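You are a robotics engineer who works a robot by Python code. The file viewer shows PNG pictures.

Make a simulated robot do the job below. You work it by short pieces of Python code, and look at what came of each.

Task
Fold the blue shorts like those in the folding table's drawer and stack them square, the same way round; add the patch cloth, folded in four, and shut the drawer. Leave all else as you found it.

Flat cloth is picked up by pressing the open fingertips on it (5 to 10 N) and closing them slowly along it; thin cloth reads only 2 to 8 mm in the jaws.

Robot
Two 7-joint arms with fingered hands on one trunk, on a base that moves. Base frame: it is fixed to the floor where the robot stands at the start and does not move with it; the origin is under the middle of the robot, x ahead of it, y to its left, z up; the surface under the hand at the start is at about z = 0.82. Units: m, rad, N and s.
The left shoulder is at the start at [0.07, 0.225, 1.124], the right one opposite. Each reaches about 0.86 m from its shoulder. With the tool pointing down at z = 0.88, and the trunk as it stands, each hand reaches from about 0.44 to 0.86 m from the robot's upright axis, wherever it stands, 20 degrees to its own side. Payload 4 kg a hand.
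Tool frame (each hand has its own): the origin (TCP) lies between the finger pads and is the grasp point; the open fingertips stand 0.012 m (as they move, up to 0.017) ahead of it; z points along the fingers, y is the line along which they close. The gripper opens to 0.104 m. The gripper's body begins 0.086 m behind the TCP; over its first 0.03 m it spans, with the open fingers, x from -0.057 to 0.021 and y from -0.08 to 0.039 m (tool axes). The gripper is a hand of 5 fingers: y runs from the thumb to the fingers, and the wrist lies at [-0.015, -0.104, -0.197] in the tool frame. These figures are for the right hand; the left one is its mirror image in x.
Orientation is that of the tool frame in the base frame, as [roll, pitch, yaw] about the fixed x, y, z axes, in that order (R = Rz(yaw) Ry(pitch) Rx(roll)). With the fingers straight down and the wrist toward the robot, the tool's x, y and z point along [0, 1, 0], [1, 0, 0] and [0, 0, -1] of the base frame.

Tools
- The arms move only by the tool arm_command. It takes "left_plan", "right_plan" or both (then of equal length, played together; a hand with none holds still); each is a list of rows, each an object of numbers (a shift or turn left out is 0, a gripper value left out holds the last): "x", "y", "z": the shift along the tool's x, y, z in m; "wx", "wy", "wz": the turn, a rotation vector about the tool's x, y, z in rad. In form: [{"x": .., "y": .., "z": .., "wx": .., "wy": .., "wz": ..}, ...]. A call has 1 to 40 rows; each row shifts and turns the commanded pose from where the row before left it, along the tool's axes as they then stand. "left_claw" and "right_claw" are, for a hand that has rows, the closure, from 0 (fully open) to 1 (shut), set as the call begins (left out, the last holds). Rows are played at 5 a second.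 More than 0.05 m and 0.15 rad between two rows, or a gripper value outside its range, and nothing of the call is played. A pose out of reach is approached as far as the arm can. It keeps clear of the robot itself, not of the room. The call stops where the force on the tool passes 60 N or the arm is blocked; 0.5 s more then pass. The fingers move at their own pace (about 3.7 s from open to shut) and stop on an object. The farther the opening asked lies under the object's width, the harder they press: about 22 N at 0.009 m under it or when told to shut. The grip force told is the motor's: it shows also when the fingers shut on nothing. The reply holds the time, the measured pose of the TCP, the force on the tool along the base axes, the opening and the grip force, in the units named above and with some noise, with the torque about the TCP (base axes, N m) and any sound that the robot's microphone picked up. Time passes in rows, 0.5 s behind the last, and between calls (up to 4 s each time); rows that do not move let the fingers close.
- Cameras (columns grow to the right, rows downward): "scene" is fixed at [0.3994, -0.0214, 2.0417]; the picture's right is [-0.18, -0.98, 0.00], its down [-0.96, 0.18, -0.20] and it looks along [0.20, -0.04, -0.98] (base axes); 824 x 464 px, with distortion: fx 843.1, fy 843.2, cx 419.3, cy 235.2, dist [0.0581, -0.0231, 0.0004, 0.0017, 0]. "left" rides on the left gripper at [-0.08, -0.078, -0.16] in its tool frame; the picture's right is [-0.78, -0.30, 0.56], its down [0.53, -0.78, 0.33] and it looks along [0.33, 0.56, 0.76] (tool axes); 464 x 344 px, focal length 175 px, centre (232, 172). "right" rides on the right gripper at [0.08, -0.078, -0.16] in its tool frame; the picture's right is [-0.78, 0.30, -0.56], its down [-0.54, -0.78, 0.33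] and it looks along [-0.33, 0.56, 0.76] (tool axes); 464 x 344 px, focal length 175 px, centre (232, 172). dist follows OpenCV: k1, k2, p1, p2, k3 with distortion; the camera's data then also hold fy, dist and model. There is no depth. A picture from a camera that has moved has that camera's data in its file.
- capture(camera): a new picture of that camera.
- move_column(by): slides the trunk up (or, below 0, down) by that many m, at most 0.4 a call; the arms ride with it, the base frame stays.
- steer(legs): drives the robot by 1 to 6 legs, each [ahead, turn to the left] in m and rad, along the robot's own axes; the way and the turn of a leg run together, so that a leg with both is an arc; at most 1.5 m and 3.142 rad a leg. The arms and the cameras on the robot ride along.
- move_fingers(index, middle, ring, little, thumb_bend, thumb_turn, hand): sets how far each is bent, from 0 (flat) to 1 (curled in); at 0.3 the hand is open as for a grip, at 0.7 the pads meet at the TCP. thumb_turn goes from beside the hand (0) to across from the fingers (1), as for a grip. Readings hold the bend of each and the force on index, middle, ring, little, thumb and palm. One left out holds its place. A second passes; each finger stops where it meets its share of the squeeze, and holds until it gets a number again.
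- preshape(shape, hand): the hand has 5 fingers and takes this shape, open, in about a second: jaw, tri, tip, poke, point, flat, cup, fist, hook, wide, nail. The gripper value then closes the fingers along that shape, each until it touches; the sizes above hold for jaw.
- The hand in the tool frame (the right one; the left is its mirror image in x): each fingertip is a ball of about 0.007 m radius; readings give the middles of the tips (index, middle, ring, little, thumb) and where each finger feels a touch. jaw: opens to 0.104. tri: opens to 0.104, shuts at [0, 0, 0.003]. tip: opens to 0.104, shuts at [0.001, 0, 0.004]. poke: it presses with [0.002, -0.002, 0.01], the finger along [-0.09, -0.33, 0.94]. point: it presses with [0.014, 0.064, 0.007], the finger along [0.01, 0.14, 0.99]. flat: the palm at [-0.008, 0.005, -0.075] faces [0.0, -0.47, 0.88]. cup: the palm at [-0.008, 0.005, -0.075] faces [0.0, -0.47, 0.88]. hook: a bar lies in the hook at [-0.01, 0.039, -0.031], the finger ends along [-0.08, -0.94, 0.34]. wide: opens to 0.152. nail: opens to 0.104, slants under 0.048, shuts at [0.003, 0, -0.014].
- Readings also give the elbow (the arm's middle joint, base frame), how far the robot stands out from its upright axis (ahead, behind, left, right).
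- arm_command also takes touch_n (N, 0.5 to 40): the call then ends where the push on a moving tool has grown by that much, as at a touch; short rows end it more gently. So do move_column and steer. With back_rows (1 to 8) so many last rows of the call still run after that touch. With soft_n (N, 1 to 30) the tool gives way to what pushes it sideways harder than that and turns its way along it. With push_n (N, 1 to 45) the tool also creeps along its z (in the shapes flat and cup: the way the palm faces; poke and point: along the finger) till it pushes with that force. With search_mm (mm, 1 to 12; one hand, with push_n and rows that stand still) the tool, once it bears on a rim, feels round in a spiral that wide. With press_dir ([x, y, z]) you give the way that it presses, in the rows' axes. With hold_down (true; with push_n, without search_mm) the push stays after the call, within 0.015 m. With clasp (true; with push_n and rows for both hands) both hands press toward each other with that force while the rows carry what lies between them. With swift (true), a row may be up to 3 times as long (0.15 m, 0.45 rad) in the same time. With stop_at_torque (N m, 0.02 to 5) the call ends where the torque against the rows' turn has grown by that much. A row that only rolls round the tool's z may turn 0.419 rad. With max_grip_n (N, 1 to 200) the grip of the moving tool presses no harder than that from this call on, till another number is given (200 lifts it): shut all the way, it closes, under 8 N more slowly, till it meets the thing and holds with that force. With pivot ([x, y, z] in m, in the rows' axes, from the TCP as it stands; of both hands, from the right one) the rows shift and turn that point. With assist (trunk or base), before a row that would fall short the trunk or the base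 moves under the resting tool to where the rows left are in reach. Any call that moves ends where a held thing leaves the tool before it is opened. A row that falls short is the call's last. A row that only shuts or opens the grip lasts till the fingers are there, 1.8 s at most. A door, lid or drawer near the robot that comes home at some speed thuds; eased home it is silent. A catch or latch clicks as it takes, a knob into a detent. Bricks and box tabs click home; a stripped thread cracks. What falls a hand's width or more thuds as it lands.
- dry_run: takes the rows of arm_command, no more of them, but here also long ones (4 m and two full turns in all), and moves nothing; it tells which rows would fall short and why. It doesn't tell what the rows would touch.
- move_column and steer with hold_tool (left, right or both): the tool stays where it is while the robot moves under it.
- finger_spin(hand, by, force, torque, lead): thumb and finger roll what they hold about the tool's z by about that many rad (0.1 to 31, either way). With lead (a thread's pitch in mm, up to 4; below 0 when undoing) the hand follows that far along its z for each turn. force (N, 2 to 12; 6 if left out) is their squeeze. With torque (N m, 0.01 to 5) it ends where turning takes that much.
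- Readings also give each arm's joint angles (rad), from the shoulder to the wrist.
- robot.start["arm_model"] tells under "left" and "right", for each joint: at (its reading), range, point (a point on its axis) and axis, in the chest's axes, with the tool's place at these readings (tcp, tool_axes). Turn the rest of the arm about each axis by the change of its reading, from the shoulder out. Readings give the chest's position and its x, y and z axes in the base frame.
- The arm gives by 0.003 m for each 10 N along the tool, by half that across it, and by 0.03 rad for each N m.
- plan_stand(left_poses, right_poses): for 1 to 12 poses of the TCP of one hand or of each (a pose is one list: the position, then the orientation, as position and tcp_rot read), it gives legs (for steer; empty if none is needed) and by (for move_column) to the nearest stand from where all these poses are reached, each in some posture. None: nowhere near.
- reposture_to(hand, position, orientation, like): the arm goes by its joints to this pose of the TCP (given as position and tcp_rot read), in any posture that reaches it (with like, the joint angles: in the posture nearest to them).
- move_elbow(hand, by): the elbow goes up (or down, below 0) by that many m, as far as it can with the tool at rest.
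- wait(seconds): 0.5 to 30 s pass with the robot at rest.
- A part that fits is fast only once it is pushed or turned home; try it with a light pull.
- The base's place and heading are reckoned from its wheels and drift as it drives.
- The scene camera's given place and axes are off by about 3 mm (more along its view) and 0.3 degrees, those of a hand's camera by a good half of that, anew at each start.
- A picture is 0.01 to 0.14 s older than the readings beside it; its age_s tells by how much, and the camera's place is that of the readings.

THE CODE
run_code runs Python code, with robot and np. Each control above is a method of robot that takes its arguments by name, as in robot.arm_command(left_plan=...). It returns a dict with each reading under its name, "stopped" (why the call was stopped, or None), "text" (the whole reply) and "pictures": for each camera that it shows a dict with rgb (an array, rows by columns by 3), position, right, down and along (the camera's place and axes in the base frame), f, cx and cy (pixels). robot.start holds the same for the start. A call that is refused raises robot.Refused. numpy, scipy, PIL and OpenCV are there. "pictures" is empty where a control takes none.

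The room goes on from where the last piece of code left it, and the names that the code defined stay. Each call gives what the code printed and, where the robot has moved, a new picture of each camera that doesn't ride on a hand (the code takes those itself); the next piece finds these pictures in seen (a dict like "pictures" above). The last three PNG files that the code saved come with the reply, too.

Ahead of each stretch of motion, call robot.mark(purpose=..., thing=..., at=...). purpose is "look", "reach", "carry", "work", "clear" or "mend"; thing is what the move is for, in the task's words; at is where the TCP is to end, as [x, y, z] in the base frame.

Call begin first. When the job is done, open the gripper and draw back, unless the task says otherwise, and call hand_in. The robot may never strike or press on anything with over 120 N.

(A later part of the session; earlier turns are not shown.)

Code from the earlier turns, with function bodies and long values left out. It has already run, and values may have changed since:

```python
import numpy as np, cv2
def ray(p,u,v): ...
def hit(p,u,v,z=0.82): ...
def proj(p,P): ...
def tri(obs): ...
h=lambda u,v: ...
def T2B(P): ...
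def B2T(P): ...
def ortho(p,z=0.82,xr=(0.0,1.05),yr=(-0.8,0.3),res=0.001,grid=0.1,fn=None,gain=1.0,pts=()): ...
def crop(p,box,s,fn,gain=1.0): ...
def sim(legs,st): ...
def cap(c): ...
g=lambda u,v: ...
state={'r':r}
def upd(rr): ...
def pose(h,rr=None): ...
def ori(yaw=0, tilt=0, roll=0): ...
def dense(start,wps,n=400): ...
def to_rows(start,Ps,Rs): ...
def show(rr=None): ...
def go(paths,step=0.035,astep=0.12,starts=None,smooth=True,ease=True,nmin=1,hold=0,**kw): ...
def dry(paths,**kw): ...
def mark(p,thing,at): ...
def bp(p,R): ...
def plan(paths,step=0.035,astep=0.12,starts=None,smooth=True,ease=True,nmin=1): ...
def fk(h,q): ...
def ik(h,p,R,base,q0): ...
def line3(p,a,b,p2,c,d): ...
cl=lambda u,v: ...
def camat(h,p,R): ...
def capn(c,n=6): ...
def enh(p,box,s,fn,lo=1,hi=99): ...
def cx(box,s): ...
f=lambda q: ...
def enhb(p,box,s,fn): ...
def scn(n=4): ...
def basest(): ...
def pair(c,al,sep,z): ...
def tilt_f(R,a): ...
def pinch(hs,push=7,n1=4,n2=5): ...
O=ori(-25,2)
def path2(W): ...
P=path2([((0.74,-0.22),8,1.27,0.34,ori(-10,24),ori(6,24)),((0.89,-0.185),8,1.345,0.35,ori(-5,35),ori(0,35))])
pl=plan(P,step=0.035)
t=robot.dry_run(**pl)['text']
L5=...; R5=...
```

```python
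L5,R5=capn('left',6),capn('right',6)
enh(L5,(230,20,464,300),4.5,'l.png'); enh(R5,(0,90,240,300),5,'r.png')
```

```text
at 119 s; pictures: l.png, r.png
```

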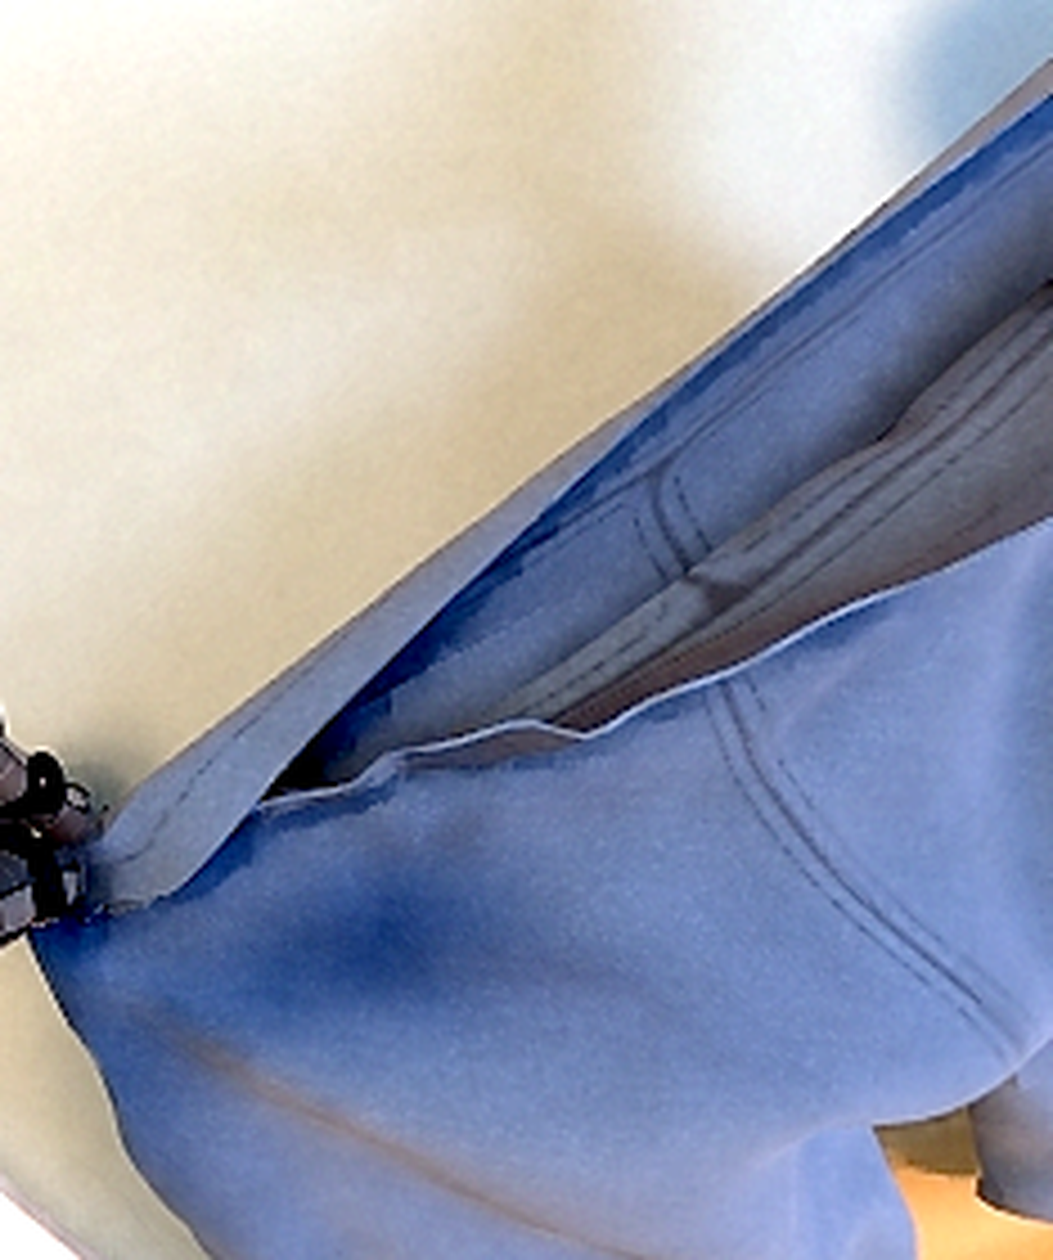

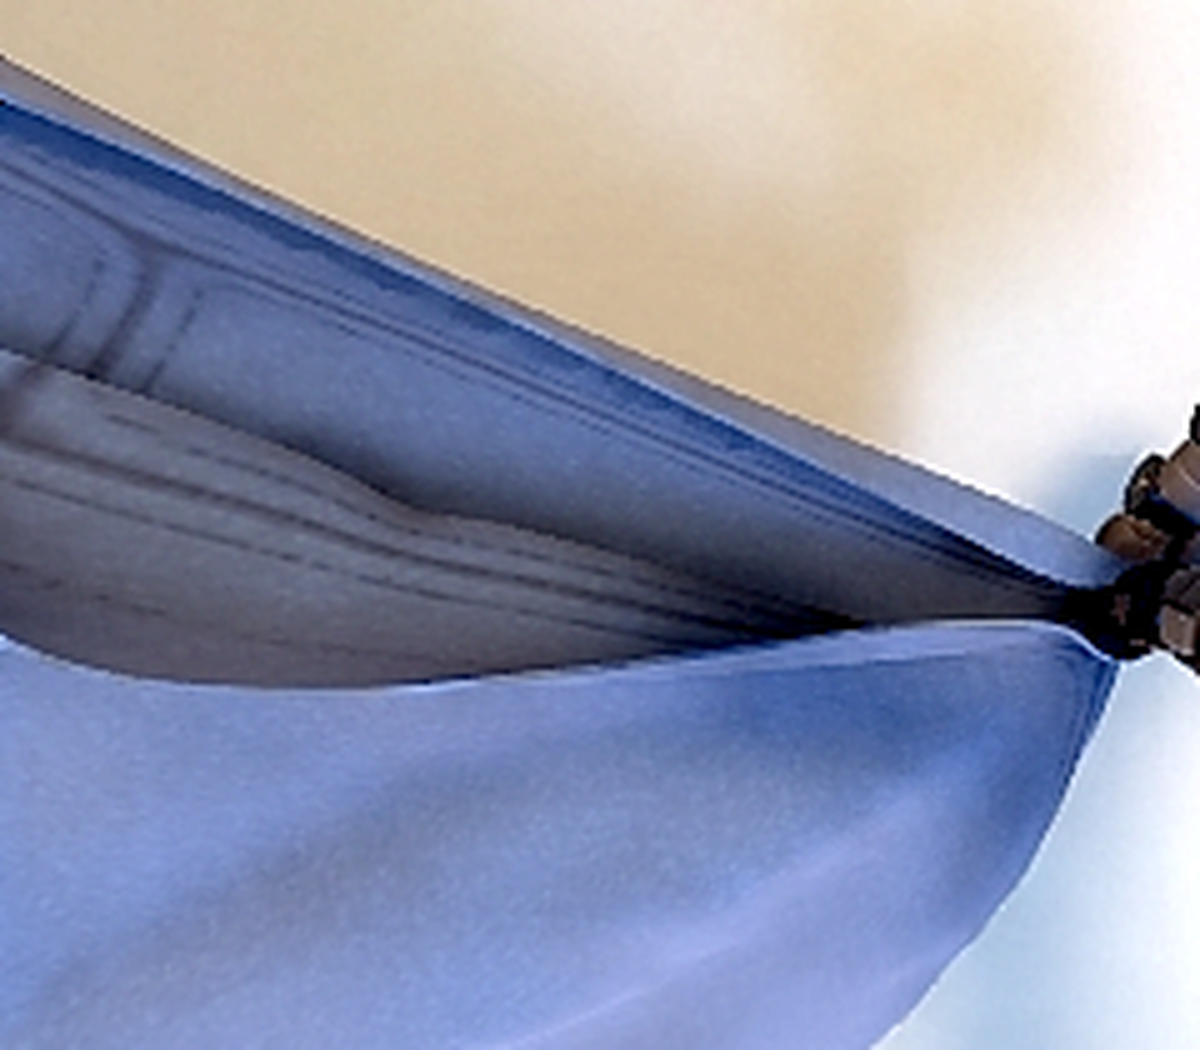

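```python
P=path2([((0.893,-0.168),10,1.285,0.347,ori(-3,38),ori(0,38)),
         ((0.82,-0.184),13,1.225,0.347,ori(-3,30),ori(6,30)),
         ((0.70,-0.214),14,1.12,0.347,ori(-4,18),ori(13,18)),
         ((0.55,-0.251),14,0.97,0.346,ori(-6,8),ori(18,8)),
         ((0.465,-0.273),14,0.875,0.345,ori(-8,4),ori(20,4)),
         ((0.44,-0.279),14,0.840,0.345,ori(-8,3),ori(20,3))])
pl=plan(P,step=0.033); t=robot.dry_run(**pl)['text']; print(len(pl['left_plan']),t)
if 'every row is in reach' in t:
    mark('carry',"the blue shorts",P['right'][-1][0])
    go(P,step=0.033)
    S5=scn(); ortho(S5,z=0.826,xr=(0.33,1.0),yr=(-0.55,0.2),res=0.0007,fn='s.png',gain=1.8,grid=0.05)
    L5,R5=capn('left',2),capn('right',2)
    crop(L5,None,2.6,'l.png',1.5); crop(R5,None,2.6,'r.png',1.5)
```

```text
23 every row is in reach
left fingertips at the last pose, as now bent (base frame): [[0.415, 0.011, 0.837], [0.413, 0.029, 0.837], [0.4, 0.044, 0.905], [0.396, 0.055, 0.911], [0.401, 0.018, 0.837]]
right fingertips at the last pose, as now bent (base frame): [[0.599, -0.266, 0.837], [0.609, -0.274, 0.838], [0.607, -0.297, 0.906], [0.614, -0.307, 0.911], [0.597, -0.278, 0.837]]
t 128.5 stopped: None
left [ 0.3991 -0.1125  0.8408] y [ 0.99 -0.13  0.05] z [ 0.05 -0.01 -1.  ] F [ 2.9 -1.7  0.5] w 0.0 grip 22.2 ff [0.0, 0.1, 0.0, 0.0, 0.1, 0.1] q [ 0.08  0.67 -1.07  1.99 -0.27 -1.08  1.18] elb [0.14 0.19 1.1 ]
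right [ 0.4799 -0.4484  0.8401] y [0.94 0.34 0.05] z [ 0.05  0.02 -1.  ] F [1.5 3.  1.3] w 0.0 grip 22.2 ff [0.0, 0.1, 0.0, 0.0, 0.0, 0.1] q [ 0.08  0.8  -0.74  1.81 -2.87  0.68 -2.57] elb [ 0.14 -0.68  1.13]
base [ 0.043 -0.235] -0.0 chest z 1.364
left joints allow a turn about the tool's z of : [1.396, -1.92]
right joints allow a turn about the tool's z of : [0.0, -0.349]
at 128 s; pictures: scene, s.png, l.png, r.png
```

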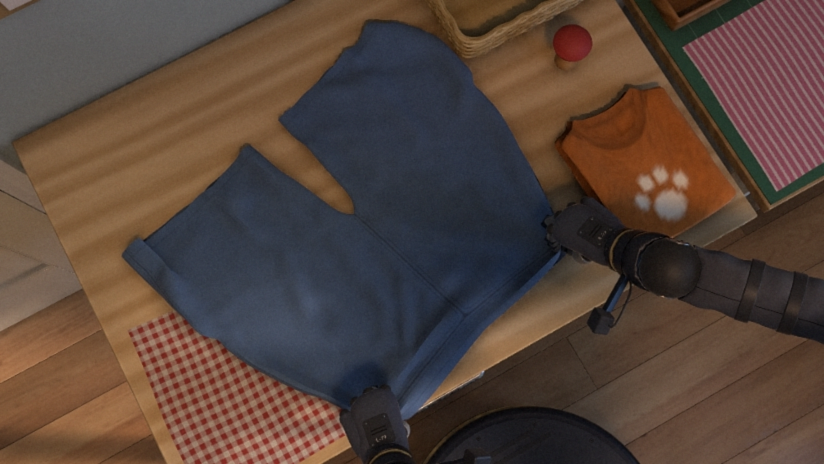

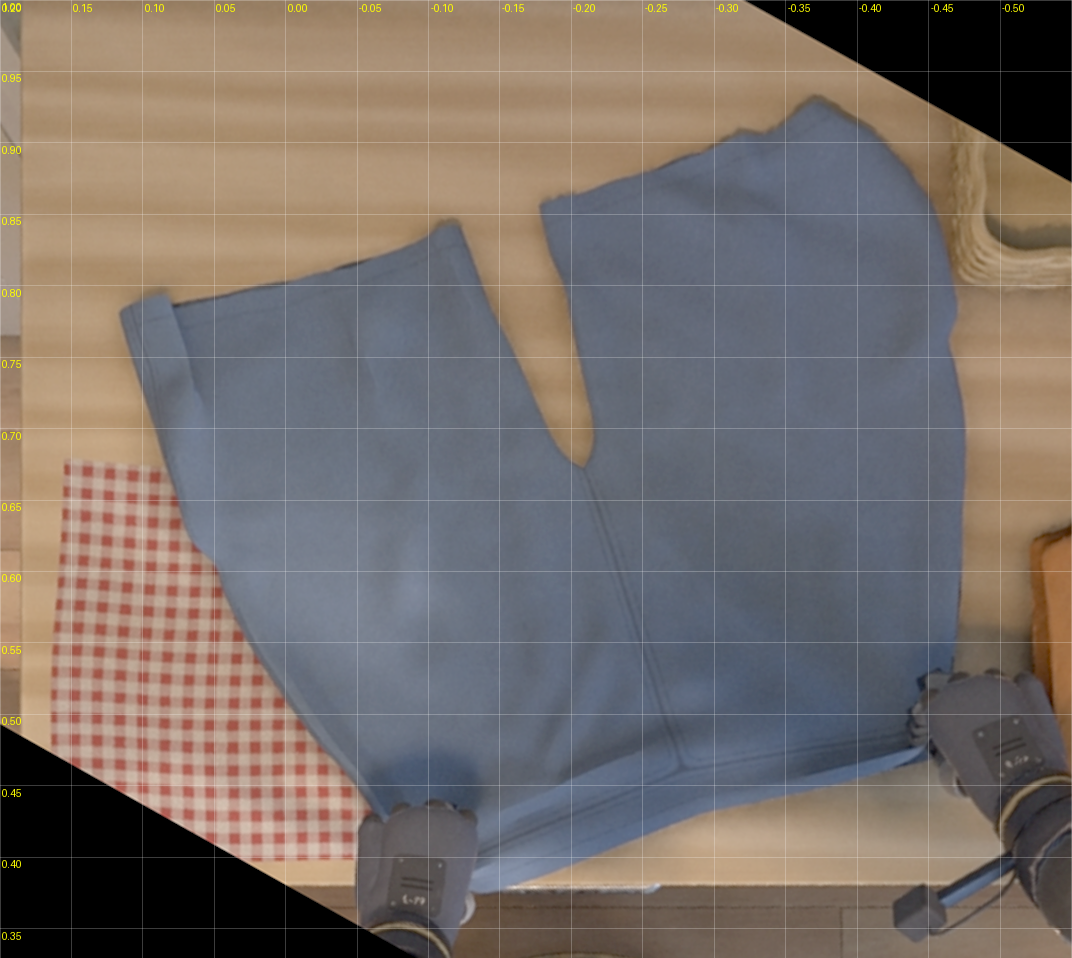

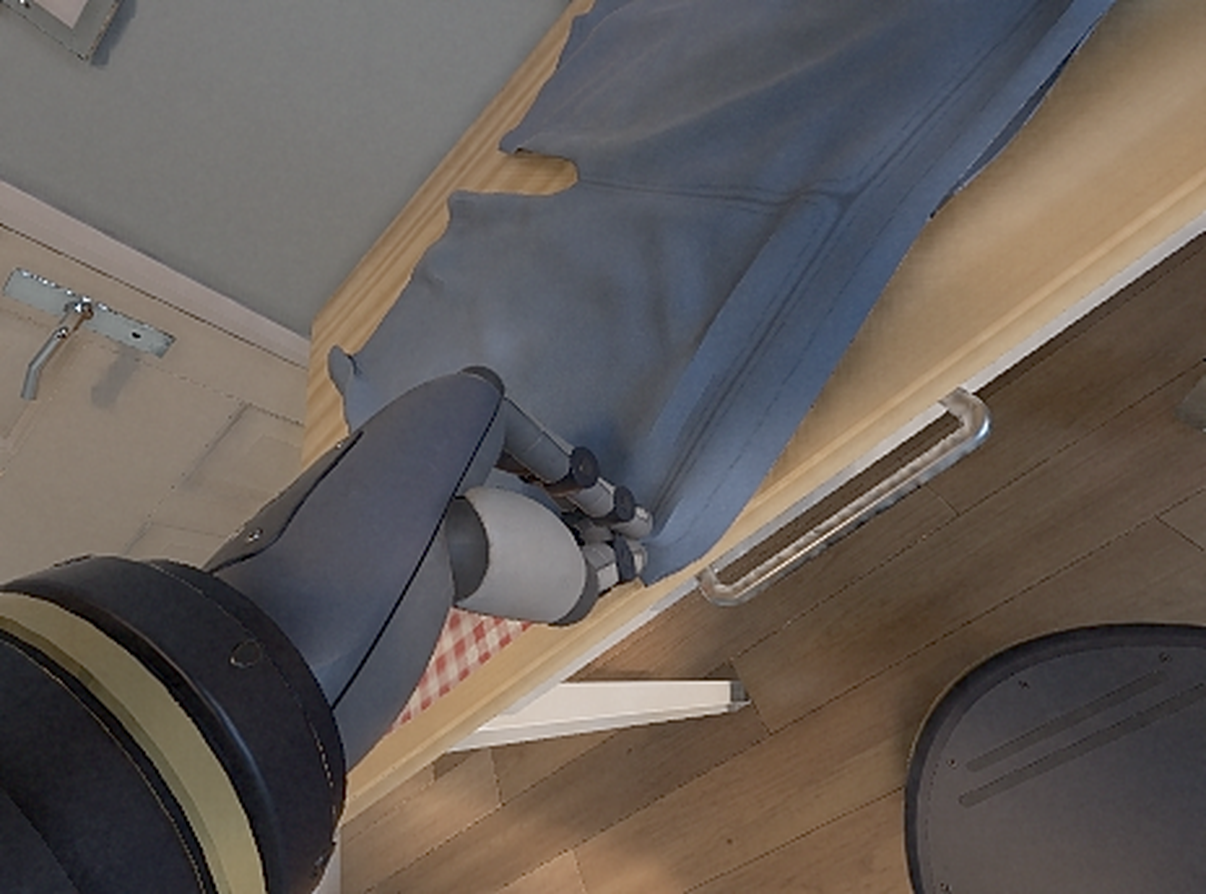

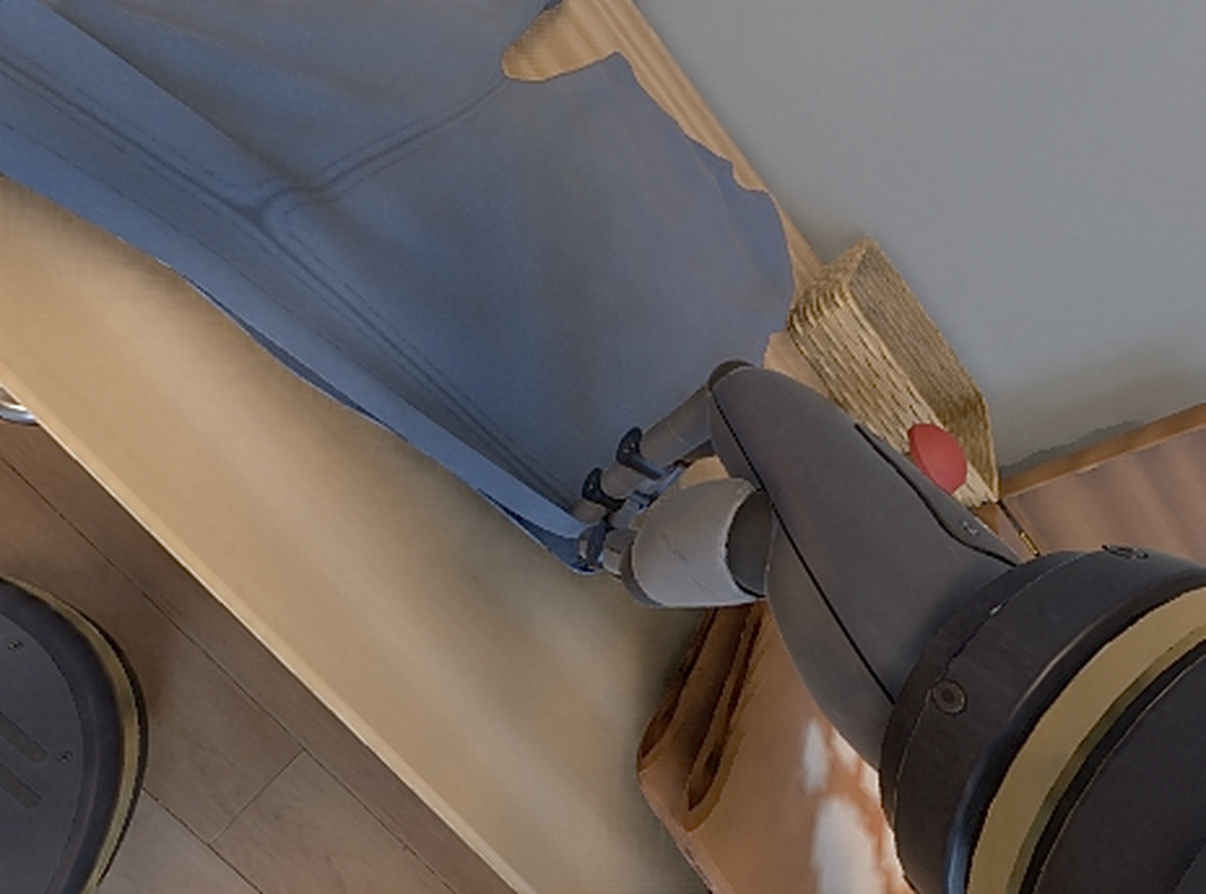

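```python
qL=np.array(state['r']['left_joint angles']); qR=np.array(state['r']['right_joint angles'])
qL0=np.array([1.08,0.74,-0.76,2.02,0.86,-1.51,0.67]); qR0=np.array([1.12,0.88,-0.85,2.18,-2.18,1.44,-2.39])
for base in [(0.142,-0.248,-15,1.13),(0.12,-0.25,-20,1.13),(0.10,-0.25,-25,1.15)]:
    print(base)
    for n,h,p_,O in [('tuck','left',[0.90,-0.385,0.834],ori(-32,0)),('farpick','left',[0.77,0.10,0.834],ori(-10,0)),('farpick2','left',[0.77,0.10,0.834],ori(-60,0)),('farplace','left',[0.93,-0.41,0.85],ori(-45,25)),
                     ('nearpick','right',[0.40,-0.11,0.834],ori(45,0)),('nearpick2','right',[0.40,-0.11,0.834],ori(80,0)),('nearplace','right',[0.49,-0.44,0.845],ori(10,0)),('nearplace2','right',[0.49,-0.44,0.845],ori(40,0))]:
        q,e1,e2,pts=ik(h,p_,O,base,qL0 if h=='left' else qR0); print('  ',n,q.round(2),round(e1,4),round(e2,3),'elb',pts[3].round(2),'wr',pts[5].round(2))
S5=scn(8); crop(S5,(110,190,230,340),7,'a.png',1.9); crop(S5,(270,5,500,150),5,'b.png',1.9)
```

```text
(0.142, -0.248, -15, 1.13)
   tuck [ 1.23  0.06 -0.94  0.63  0.77 -0.98  0.18] 0.0001 0.002 elb [ 0.57 -0.13  1.03] wr [ 0.82 -0.32  1.03]
   farpick [ 0.72  1.47 -0.95  1.7   1.19 -0.75  0.45] 0.0 0.001 elb [0.39 0.26 1.1 ] wr [0.67 0.13 1.03]
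   farpick2 [ 0.41  1.02 -0.07  1.3   1.5  -1.41 -0.97] 0.0 0.001 elb [0.42 0.2  0.98] wr [0.73 0.2  1.03]
   farplace [ 1.09  0.16 -0.87  0.76  0.99 -0.53 -0.2 ] 0.0001 0.002 elb [ 0.56 -0.09  0.99] wr [ 0.81 -0.27  0.98]
   nearpick [ 0.89 -0.16 -1.61  2.09 -2.71  1.61 -2.16] 0.0 0.001 elb [ 0.41 -0.48  0.93] wr [ 0.34 -0.19  1.03]
   nearpick2 [ 0.97 -0.07 -1.53  2.01 -2.3   1.27 -2.82] 0.0 0.0 elb [ 0.42 -0.51  0.94] wr [ 0.4  -0.22  1.03]
   nearplace [ 0.79  0.8  -1.13  2.45 -2.58  1.49 -2.17] 0.0 0.0 elb [ 0.26 -0.75  0.97] wr [ 0.39 -0.47  1.04]
   nearplace2 [ 0.83  0.93 -1.1   2.35 -2.19  1.14 -2.79] 0.0 0.0 elb [ 0.24 -0.77  0.99] wr [ 0.42 -0.52  1.04]
(0.12, -0.25, -20, 1.13)
   tuck [ 1.22  0.17 -0.91  0.64  0.79 -0.98  0.16] 0.0001 0.002 elb [ 0.57 -0.13  1.03] wr [ 0.82 -0.32  1.03]
   farpick [ 0.02  0.95  0.32  1.66  0.9  -1.25  0.06] 0.0 0.001 elb [0.38 0.19 0.94] wr [0.67 0.13 1.03]
   farpick2 [ 0.31  1.01  0.14  1.24  1.45 -1.47 -1.02] 0.0 0.001 elb [0.43 0.18 0.97] wr [0.73 0.2  1.03]
   farplace [ 1.08  0.26 -0.82  0.77  1.03 -0.53 -0.25] 0.0001 0.002 elb [ 0.56 -0.1   0.99] wr [ 0.81 -0.27  0.98]
   nearpick [ 0.91 -0.21 -1.6   1.99 -2.65  1.53 -2.25] 0.0 0.001 elb [ 0.38 -0.49  0.94] wr [ 0.34 -0.19  1.03]
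   nearpick2 [ 0.98 -0.14 -1.52  1.89 -2.22  1.23 -2.95] 0.0 0.0 elb [ 0.38 -0.52  0.95] wr [ 0.4  -0.22  1.03]
   nearplace [ 0.86  0.66 -1.17  2.31 -2.55  1.47 -2.25] 0.0 0.0 elb [ 0.24 -0.73  0.96] wr [ 0.39 -0.47  1.04]
   nearplace2 [ 0.9   0.75 -1.13  2.21 -2.15  1.18 -2.88] 0.0 0.0 elb [ 0.23 -0.75  0.98] wr [ 0.42 -0.52  1.04]
(0.1, -0.25, -25, 1.15)
   tuck [ 1.19  0.26 -0.88  0.62  0.81 -0.93  0.12] 0.0001 0.002 elb [ 0.56 -0.14  1.04] wr [ 0.82 -0.32  1.03]
   farpick [ 0.78  1.64 -1.2   1.59  1.35 -0.53  0.41] 0.0 0.001 elb [0.4  0.22 1.16] wr [0.67 0.13 1.03]
   farpick2 [ 0.22  0.99  0.32  1.15  1.39 -1.49 -1.11] 0.0 0.001 elb [0.43 0.15 0.98] wr [0.73 0.2  1.03]
   farplace [ 1.04  0.34 -0.75  0.72  1.1  -0.5  -0.36] 0.0001 0.002 elb [ 0.55 -0.11  1.  ] wr [ 0.81 -0.27  0.98]
   nearpick [ 0.88 -0.25 -1.62  1.87 -2.65  1.42 -2.36] 0.0 0.0 elb [ 0.33 -0.49  0.95] wr [ 0.34 -0.19  1.03]
   nearpick2 [ 1.15 -0.21 -1.67  1.76 -2.08  1.   -2.97] 0.0 0.001 elb [ 0.37 -0.52  1.02] wr [ 0.4  -0.22  1.03]
   nearplace [ 0.88  0.53 -1.22  2.15 -2.56  1.39 -2.33] 0.0 0.0 elb [ 0.21 -0.72  0.97] wr [ 0.39 -0.47  1.04]
   nearplace2 [ 0.94  0.6  -1.2   2.04 -2.15  1.13 -2.97] 0.0 0.0 elb [ 0.21 -0.74  0.99] wr [ 0.42 -0.52  1.04]
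at 128 s; pictures: a.png, b.png
```

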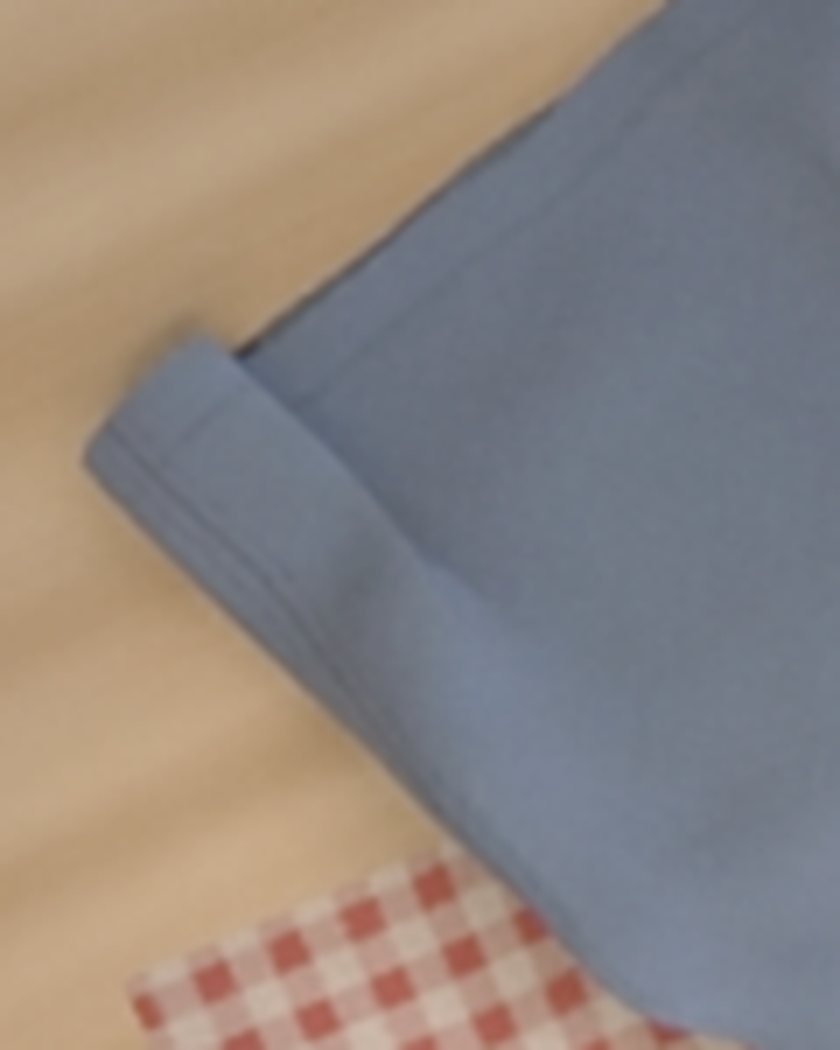

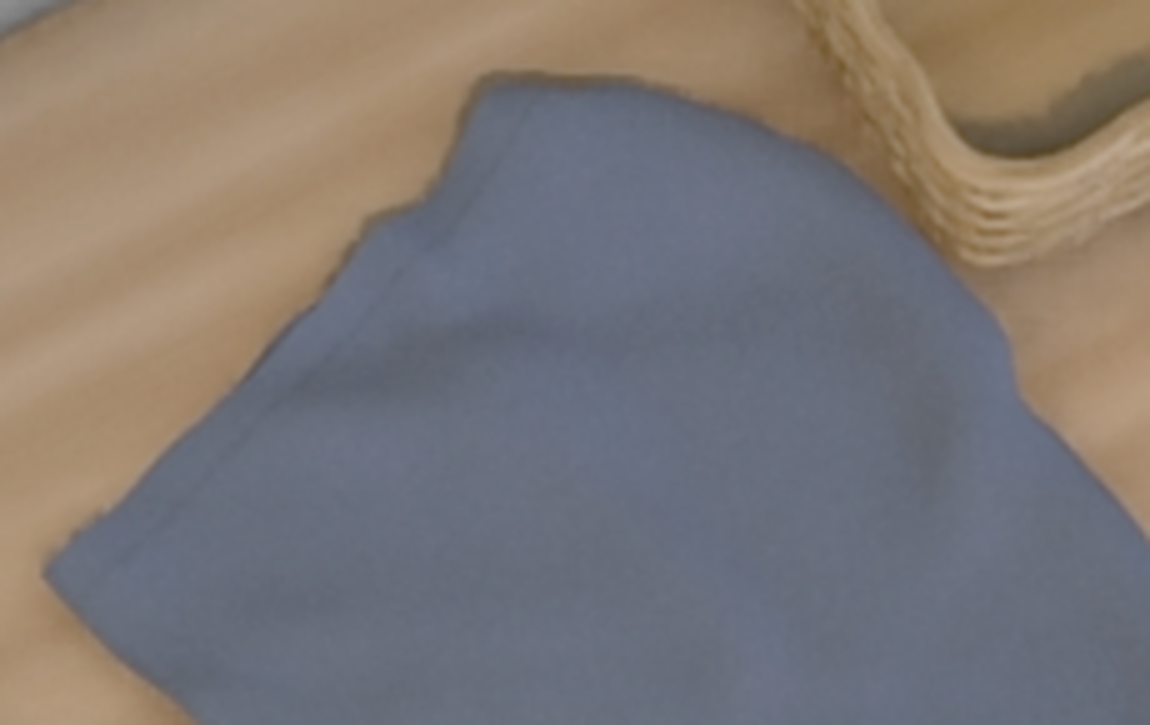

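```python
mark('clear',"the blue shorts",[0.48,-0.40,0.97])
upd(robot.arm_command(left_plan=[dict(x=0)]*2,right_plan=[dict(x=0)]*2,left_claw=0.62,right_claw=0.62))
go({'left':[([0.40,-0.112,0.875],ori(-8,3)),([0.48,-0.08,0.95],ori(-10,3)),([0.62,-0.04,0.97],ori(-12,3))],
    'right':[([0.48,-0.448,0.875],ori(20,3)),([0.485,-0.43,0.93],ori(21,3)),([0.49,-0.40,0.96],ori(22,3))]})
mark('reach',"the blue shorts' tucked hem corner",[0.90,-0.385,0.84])
upd(robot.move_column(by=-0.235,hold_tool='both')); show()
upd(robot.steer(legs=[[0.085,float(np.radians(-20))]])); show()
S5=scn(); ortho(S5,z=0.826,xr=(0.33,1.0),yr=(-0.55,0.2),res=0.0007,fn='s.png',gain=1.8,grid=0.05)
L5=capn('left',3); crop(L5,None,2.6,'l.png',1.5)
```

```text
t 132.3 stopped: None
left [ 0.6202 -0.0411  0.9707] y [ 0.98 -0.2   0.05] z [ 0.05 -0.01 -1.  ] F [ 0.2  1.6 -0.7] w 0.0392 grip 0.0 ff [0.0, 0.1, 0.1, 0.0, 0.0, 0.0] q [ 0.63  0.71 -0.9   1.72  0.51 -1.03  0.65] elb [0.27 0.2  1.16]
right [ 0.4909 -0.3995  0.9602] y [0.93 0.38 0.05] z [ 0.04  0.02 -1.  ] F [ 0.2 -0.3 -0.9] w 0.0396 grip 0.1 ff [0.0, 0.0, 0.1, 0.0, 0.0, 0.0] q [ 0.25  0.82 -0.74  2.11 -2.74  1.05 -2.56] elb [ 0.18 -0.69  1.14]
base [ 0.043 -0.235] -0.0 chest z 1.3651
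left joints allow a turn about the tool's z of : [3.142, -2.094]
right joints allow a turn about the tool's z of : [0.0, -0.349]
t 136.3 stopped: None
left [ 0.6203 -0.0405  0.9711] y [ 0.98 -0.21  0.05] z [ 0.05 -0.01 -1.  ] F [-0.9  0.6 -1.6] w 0.0392 grip 0.0 ff [0.0, 0.0, 0.0, 0.0, 0.0, 0.0] q [ 1.03  0.74 -0.75  1.92  0.86 -1.54  0.62] elb [0.34 0.21 1.01]
right [ 0.4909 -0.3998  0.9603] y [0.93 0.38 0.05] z [ 0.04  0.02 -1.  ] F [-0.7 -0.8 -0.1] w 0.0396 grip 0.0 ff [0.1, 0.0, 0.1, 0.0, 0.0, 0.0] q [ 0.77  0.81 -0.54  2.36 -2.21  1.67 -2.49] elb [ 0.29 -0.69  0.97]
base [ 0.043 -0.235] -0.0 chest z 1.1298
t 138.2 stopped: None
left [ 0.734  -0.2632  0.9705] y [ 0.85 -0.53  0.05] z [ 0.05 -0.03 -1.  ] F [-1.1  0.5 -1.8] w 0.0392 grip 0.1 ff [0.0, 0.0, 0.0, 0.0, 0.0, 0.0] q [ 1.03  0.74 -0.75  1.92  0.86 -1.54  0.62] elb [0.55 0.07 1.01]
right [ 0.4899 -0.5569  0.9596] y [1.   0.04 0.05] z [ 0.05  0.   -1.  ] F [0.3 0.1 0.3] w 0.0396 grip 0.0 ff [0.1, 0.0, 0.0, 0.0, 0.1, 0.1] q [ 0.77  0.81 -0.54  2.36 -2.21  1.67 -2.49] elb [ 0.2  -0.76  0.97]
base [ 0.127 -0.244] -20.0 chest z 1.1298
at 138 s; pictures: scene, s.png, l.png
```

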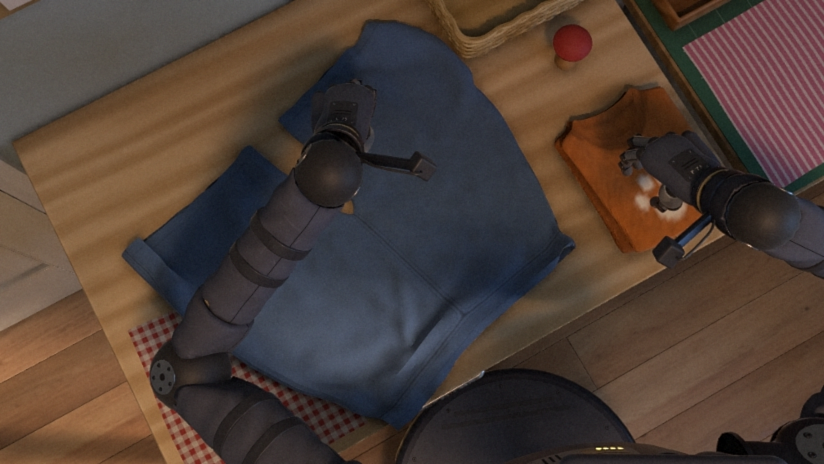

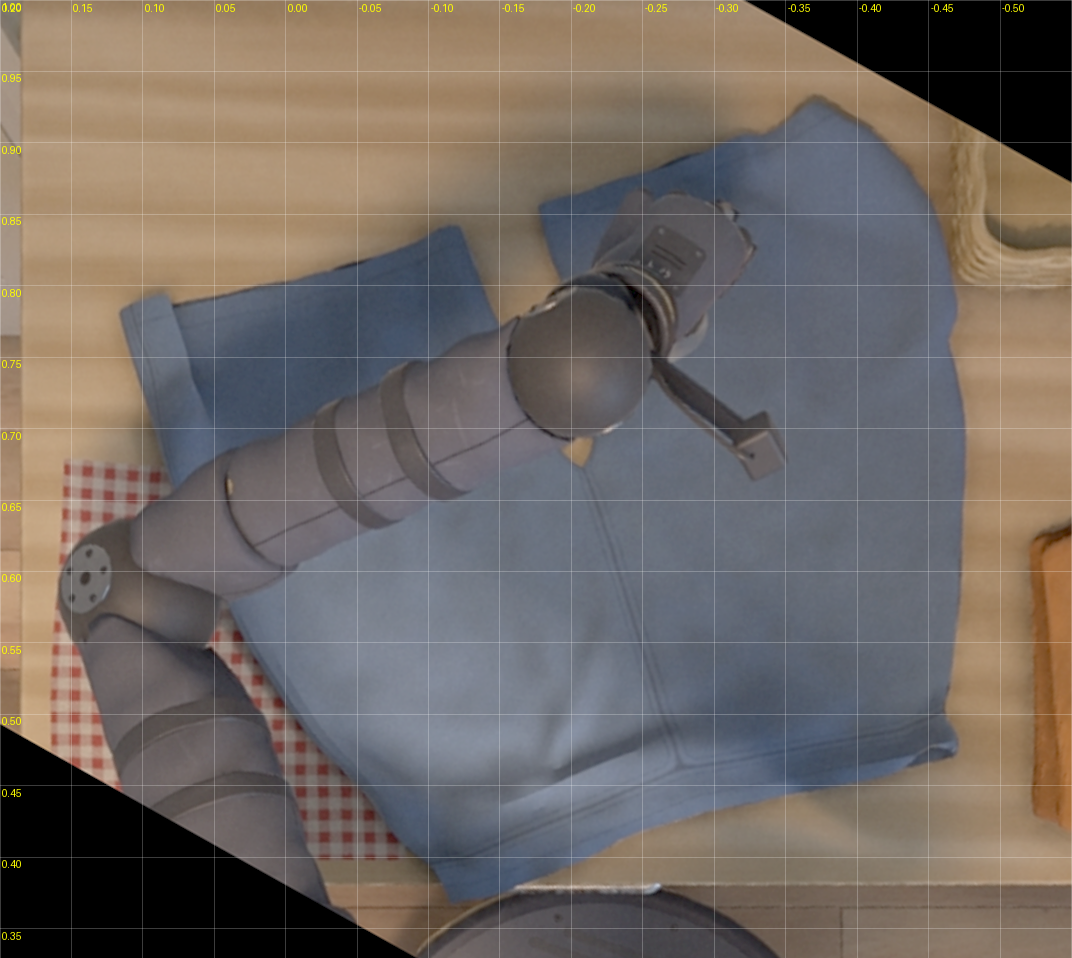

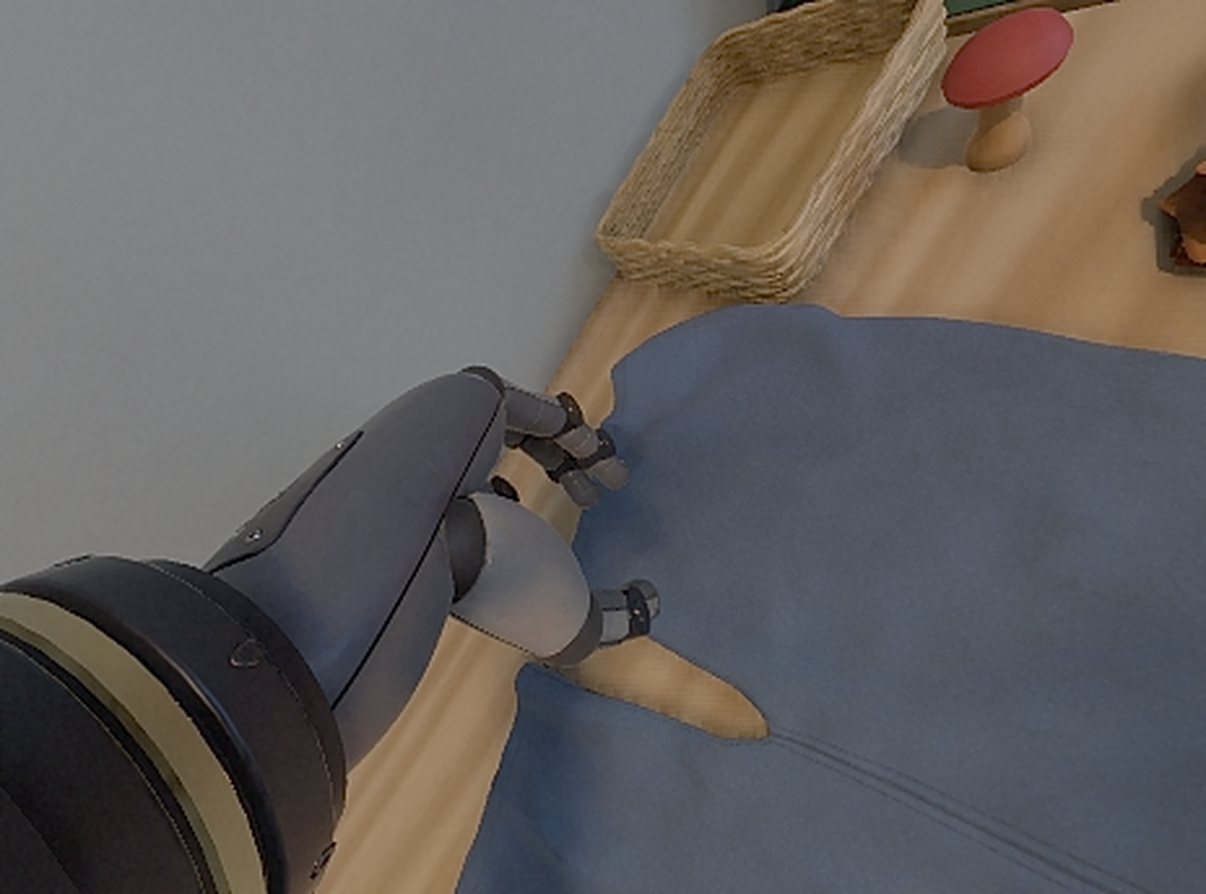

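```python
P={'left':[([0.86,-0.36,0.92],ori(-35,4)),([0.892,-0.385,0.875],ori(-38,2))]}
dry({'left':P['left']+[([0.892,-0.385,0.834],ori(-38,2))]})
go(P,step=0.03,left_claw=0.66)
L5=capn('left',4); crop(L5,(170,60,400,290),4.5,'l.png',1.6)
ortho(L5,z=0.83,xr=(0.72,1.0),yr=(-0.52,-0.24),res=0.0003,fn='c.png',gain=1.6,grid=0.02);
```

```text
rows 9
every row is in reach
left fingertips at the last pose, as now bent (base frame): [[0.99, -0.098, 0.831], [0.996, -0.082, 0.831], [0.967, -0.054, 0.89], [0.97, -0.043, 0.896], [0.941, -0.072, 0.831]]
t 140.4 stopped: None
left [ 0.8917 -0.3839  0.8753] y [ 0.79 -0.61  0.03] z [ 0.03 -0.02 -1.  ] F [0.2 0.2 1.3] w 0.036 grip 0.0 ff [0.0, 0.0, 0.1, 0.0, 0.1, 0.1] q [ 1.21  0.23 -0.86  0.82  0.82 -1.07  0.1 ] elb [ 0.58 -0.1   1.03]
right [ 0.4894 -0.5562  0.9602] y [1.   0.04 0.05] z [ 0.05  0.   -1.  ] F [0.9 0.  0.5] w 0.0396 grip 0.0 ff [0.0, 0.0, 0.1, 0.0, 0.0, 0.0] q [ 0.77  0.81 -0.54  2.36 -2.21  1.67 -2.49] elb [ 0.2  -0.76  0.97]
base [ 0.127 -0.244] -20.0 chest z 1.1299
left joints allow a turn about the tool's z of : [0.524, -1.222]
at 140 s; pictures: scene, l.png, c.png
```

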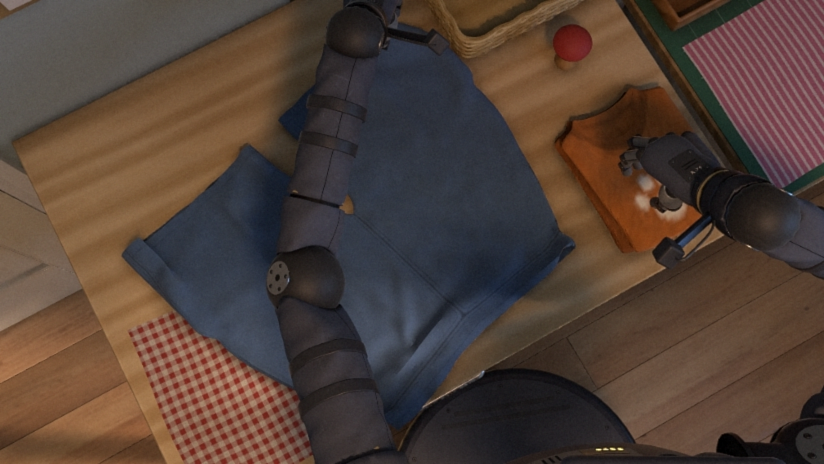

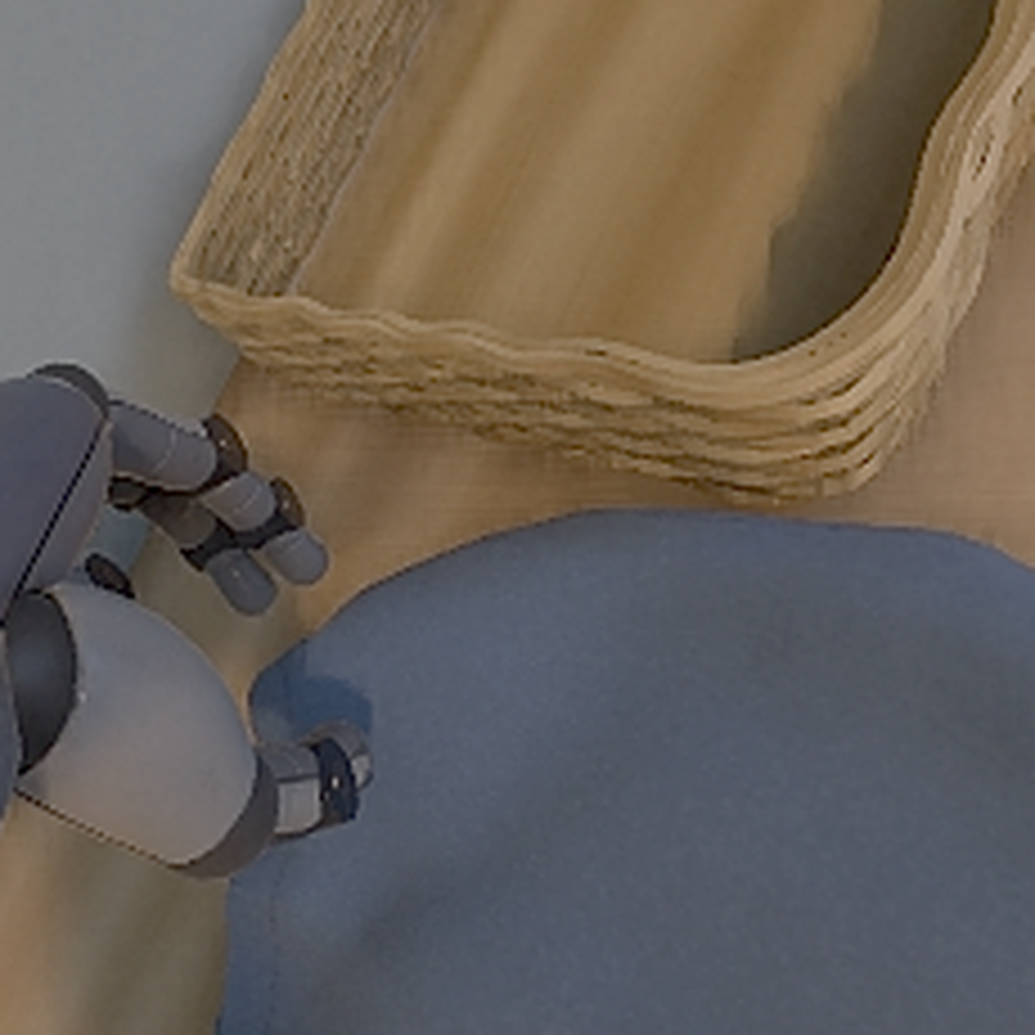

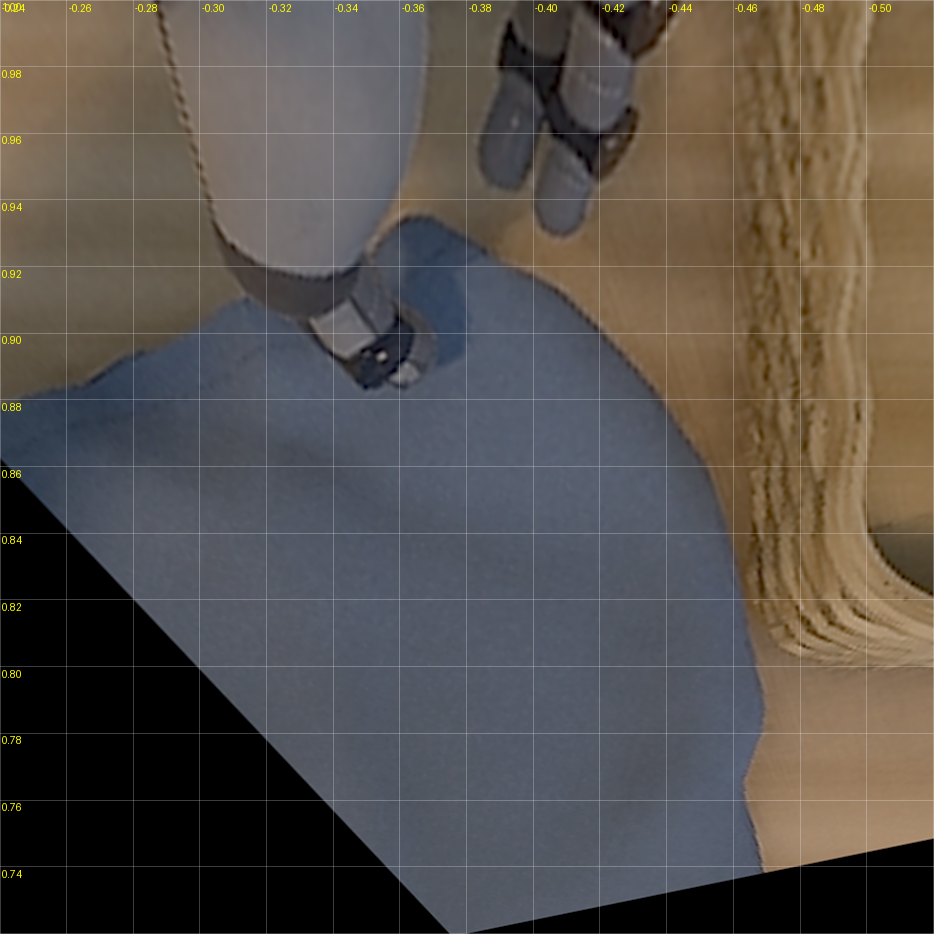

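```python
O=ori(-38,2)
go({'left':[([0.886,-0.380,0.842],O)]},step=0.018)
pinch(['left'],push=5)
mark('work',"the blue shorts' tucked hem corner",[0.855,-0.345,0.915])
go({'left':[([0.882,-0.375,0.865],ori(-38,8)),([0.855,-0.345,0.915],ori(-38,28))]},step=0.02,hold=1)
L5=capn('left',3); crop(L5,None,2.6,'l.png',1.6)
R5=capn('right',3); crop(R5,(0,0,300,220),4,'r.png',1.6)
```

```text
t 141.3 stopped: None
left [ 0.8863 -0.3806  0.8421] y [ 0.79 -0.62  0.04] z [ 0.03 -0.02 -1.  ] F [1.3 0.9 0.4] w 0.036 grip 0.0 ff [0.0, 0.0, 0.0, 0.1, 0.0, 0.1] q [ 1.15  0.24 -0.86  0.84  0.8  -1.02  0.1 ] elb [ 0.57 -0.1   1.01]
right [ 0.4895 -0.5564  0.96  ] y [1.   0.04 0.05] z [ 0.05  0.   -1.  ] F [0.9 0.  0.5] w 0.0396 grip 0.0 ff [0.0, 0.1, 0.1, 0.0, 0.0, 0.0] q [ 0.77  0.81 -0.54  2.36 -2.21  1.67 -2.49] elb [ 0.2  -0.76  0.97]
base [ 0.127 -0.244] -20.0 chest z 1.1299
left joints allow a turn about the tool's z of : [0.524, -1.222]
down [('left', array([ 0.8864, -0.38  ,  0.8366]), [-0.1, -1.5, 1.2])]
t 146.1 stopped: None
left [ 0.8866 -0.3808  0.8345] y [ 0.78 -0.62  0.04] z [ 0.03 -0.03 -1.  ] F [-0.2  0.7  4.8] w 0.0 grip 22.4 ff [0.1, 0.1, 0.0, 0.1, 0.0, 0.1] q [ 1.14  0.23 -0.86  0.82  0.8  -1.    0.09] elb [ 0.57 -0.1   1.01]
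right [ 0.4884 -0.5559  0.9606] y [1.   0.04 0.05] z [ 0.05  0.   -1.  ] F [0.9 0.  0.4] w 0.0396 grip 0.0 ff [0.0, 0.1, 0.0, 0.0, 0.0, 0.0] q [ 0.77  0.81 -0.54  2.36 -2.21  1.67 -2.49] elb [ 0.2  -0.76  0.97]
base [ 0.127 -0.244] -20.0 chest z 1.1299
left_mean force : [-0.45, 0.37, 4.46]
right_mean force : [0.79, 0.23, 0.37]
left joints allow a turn about the tool's z of : [0.524, -1.222]
left [[-0.0112, 0.0, 0.0035], [0.01, 0.0035, 0.0038], [0.0241, -0.0054, -0.0645], [0.0369, -0.0057, -0.0697], [-0.0008, -0.0131, 0.0037]]
t 147.7 stopped: None
left [ 0.8549 -0.3449  0.9111] y [ 0.7  -0.54  0.47] z [ 0.37 -0.28 -0.88] F [ 1.  -0.3 -3.2] w 0.0 grip 22.1 ff [0.0, 0.0, 0.1, 0.0, 0.0, 0.0] q [ 0.85  0.55 -0.73  1.53  0.54 -0.81  0.4 ] elb [0.53 0.02 0.95]
right [ 0.4895 -0.5561  0.9602] y [1.   0.04 0.05] z [ 0.05  0.   -1.  ] F [ 0.3 -0.2 -0.2] w 0.0396 grip 0.1 ff [0.0, 0.1, 0.1, 0.0, 0.0, 0.1] q [ 0.77  0.81 -0.54  2.36 -2.21  1.67 -2.49] elb [ 0.2  -0.76  0.97]
base [ 0.127 -0.244] -20.0 chest z 1.1299
left joints allow a turn about the tool's z of : [1.92, -2.793]
at 148 s; pictures: scene, l.png, r.png
```

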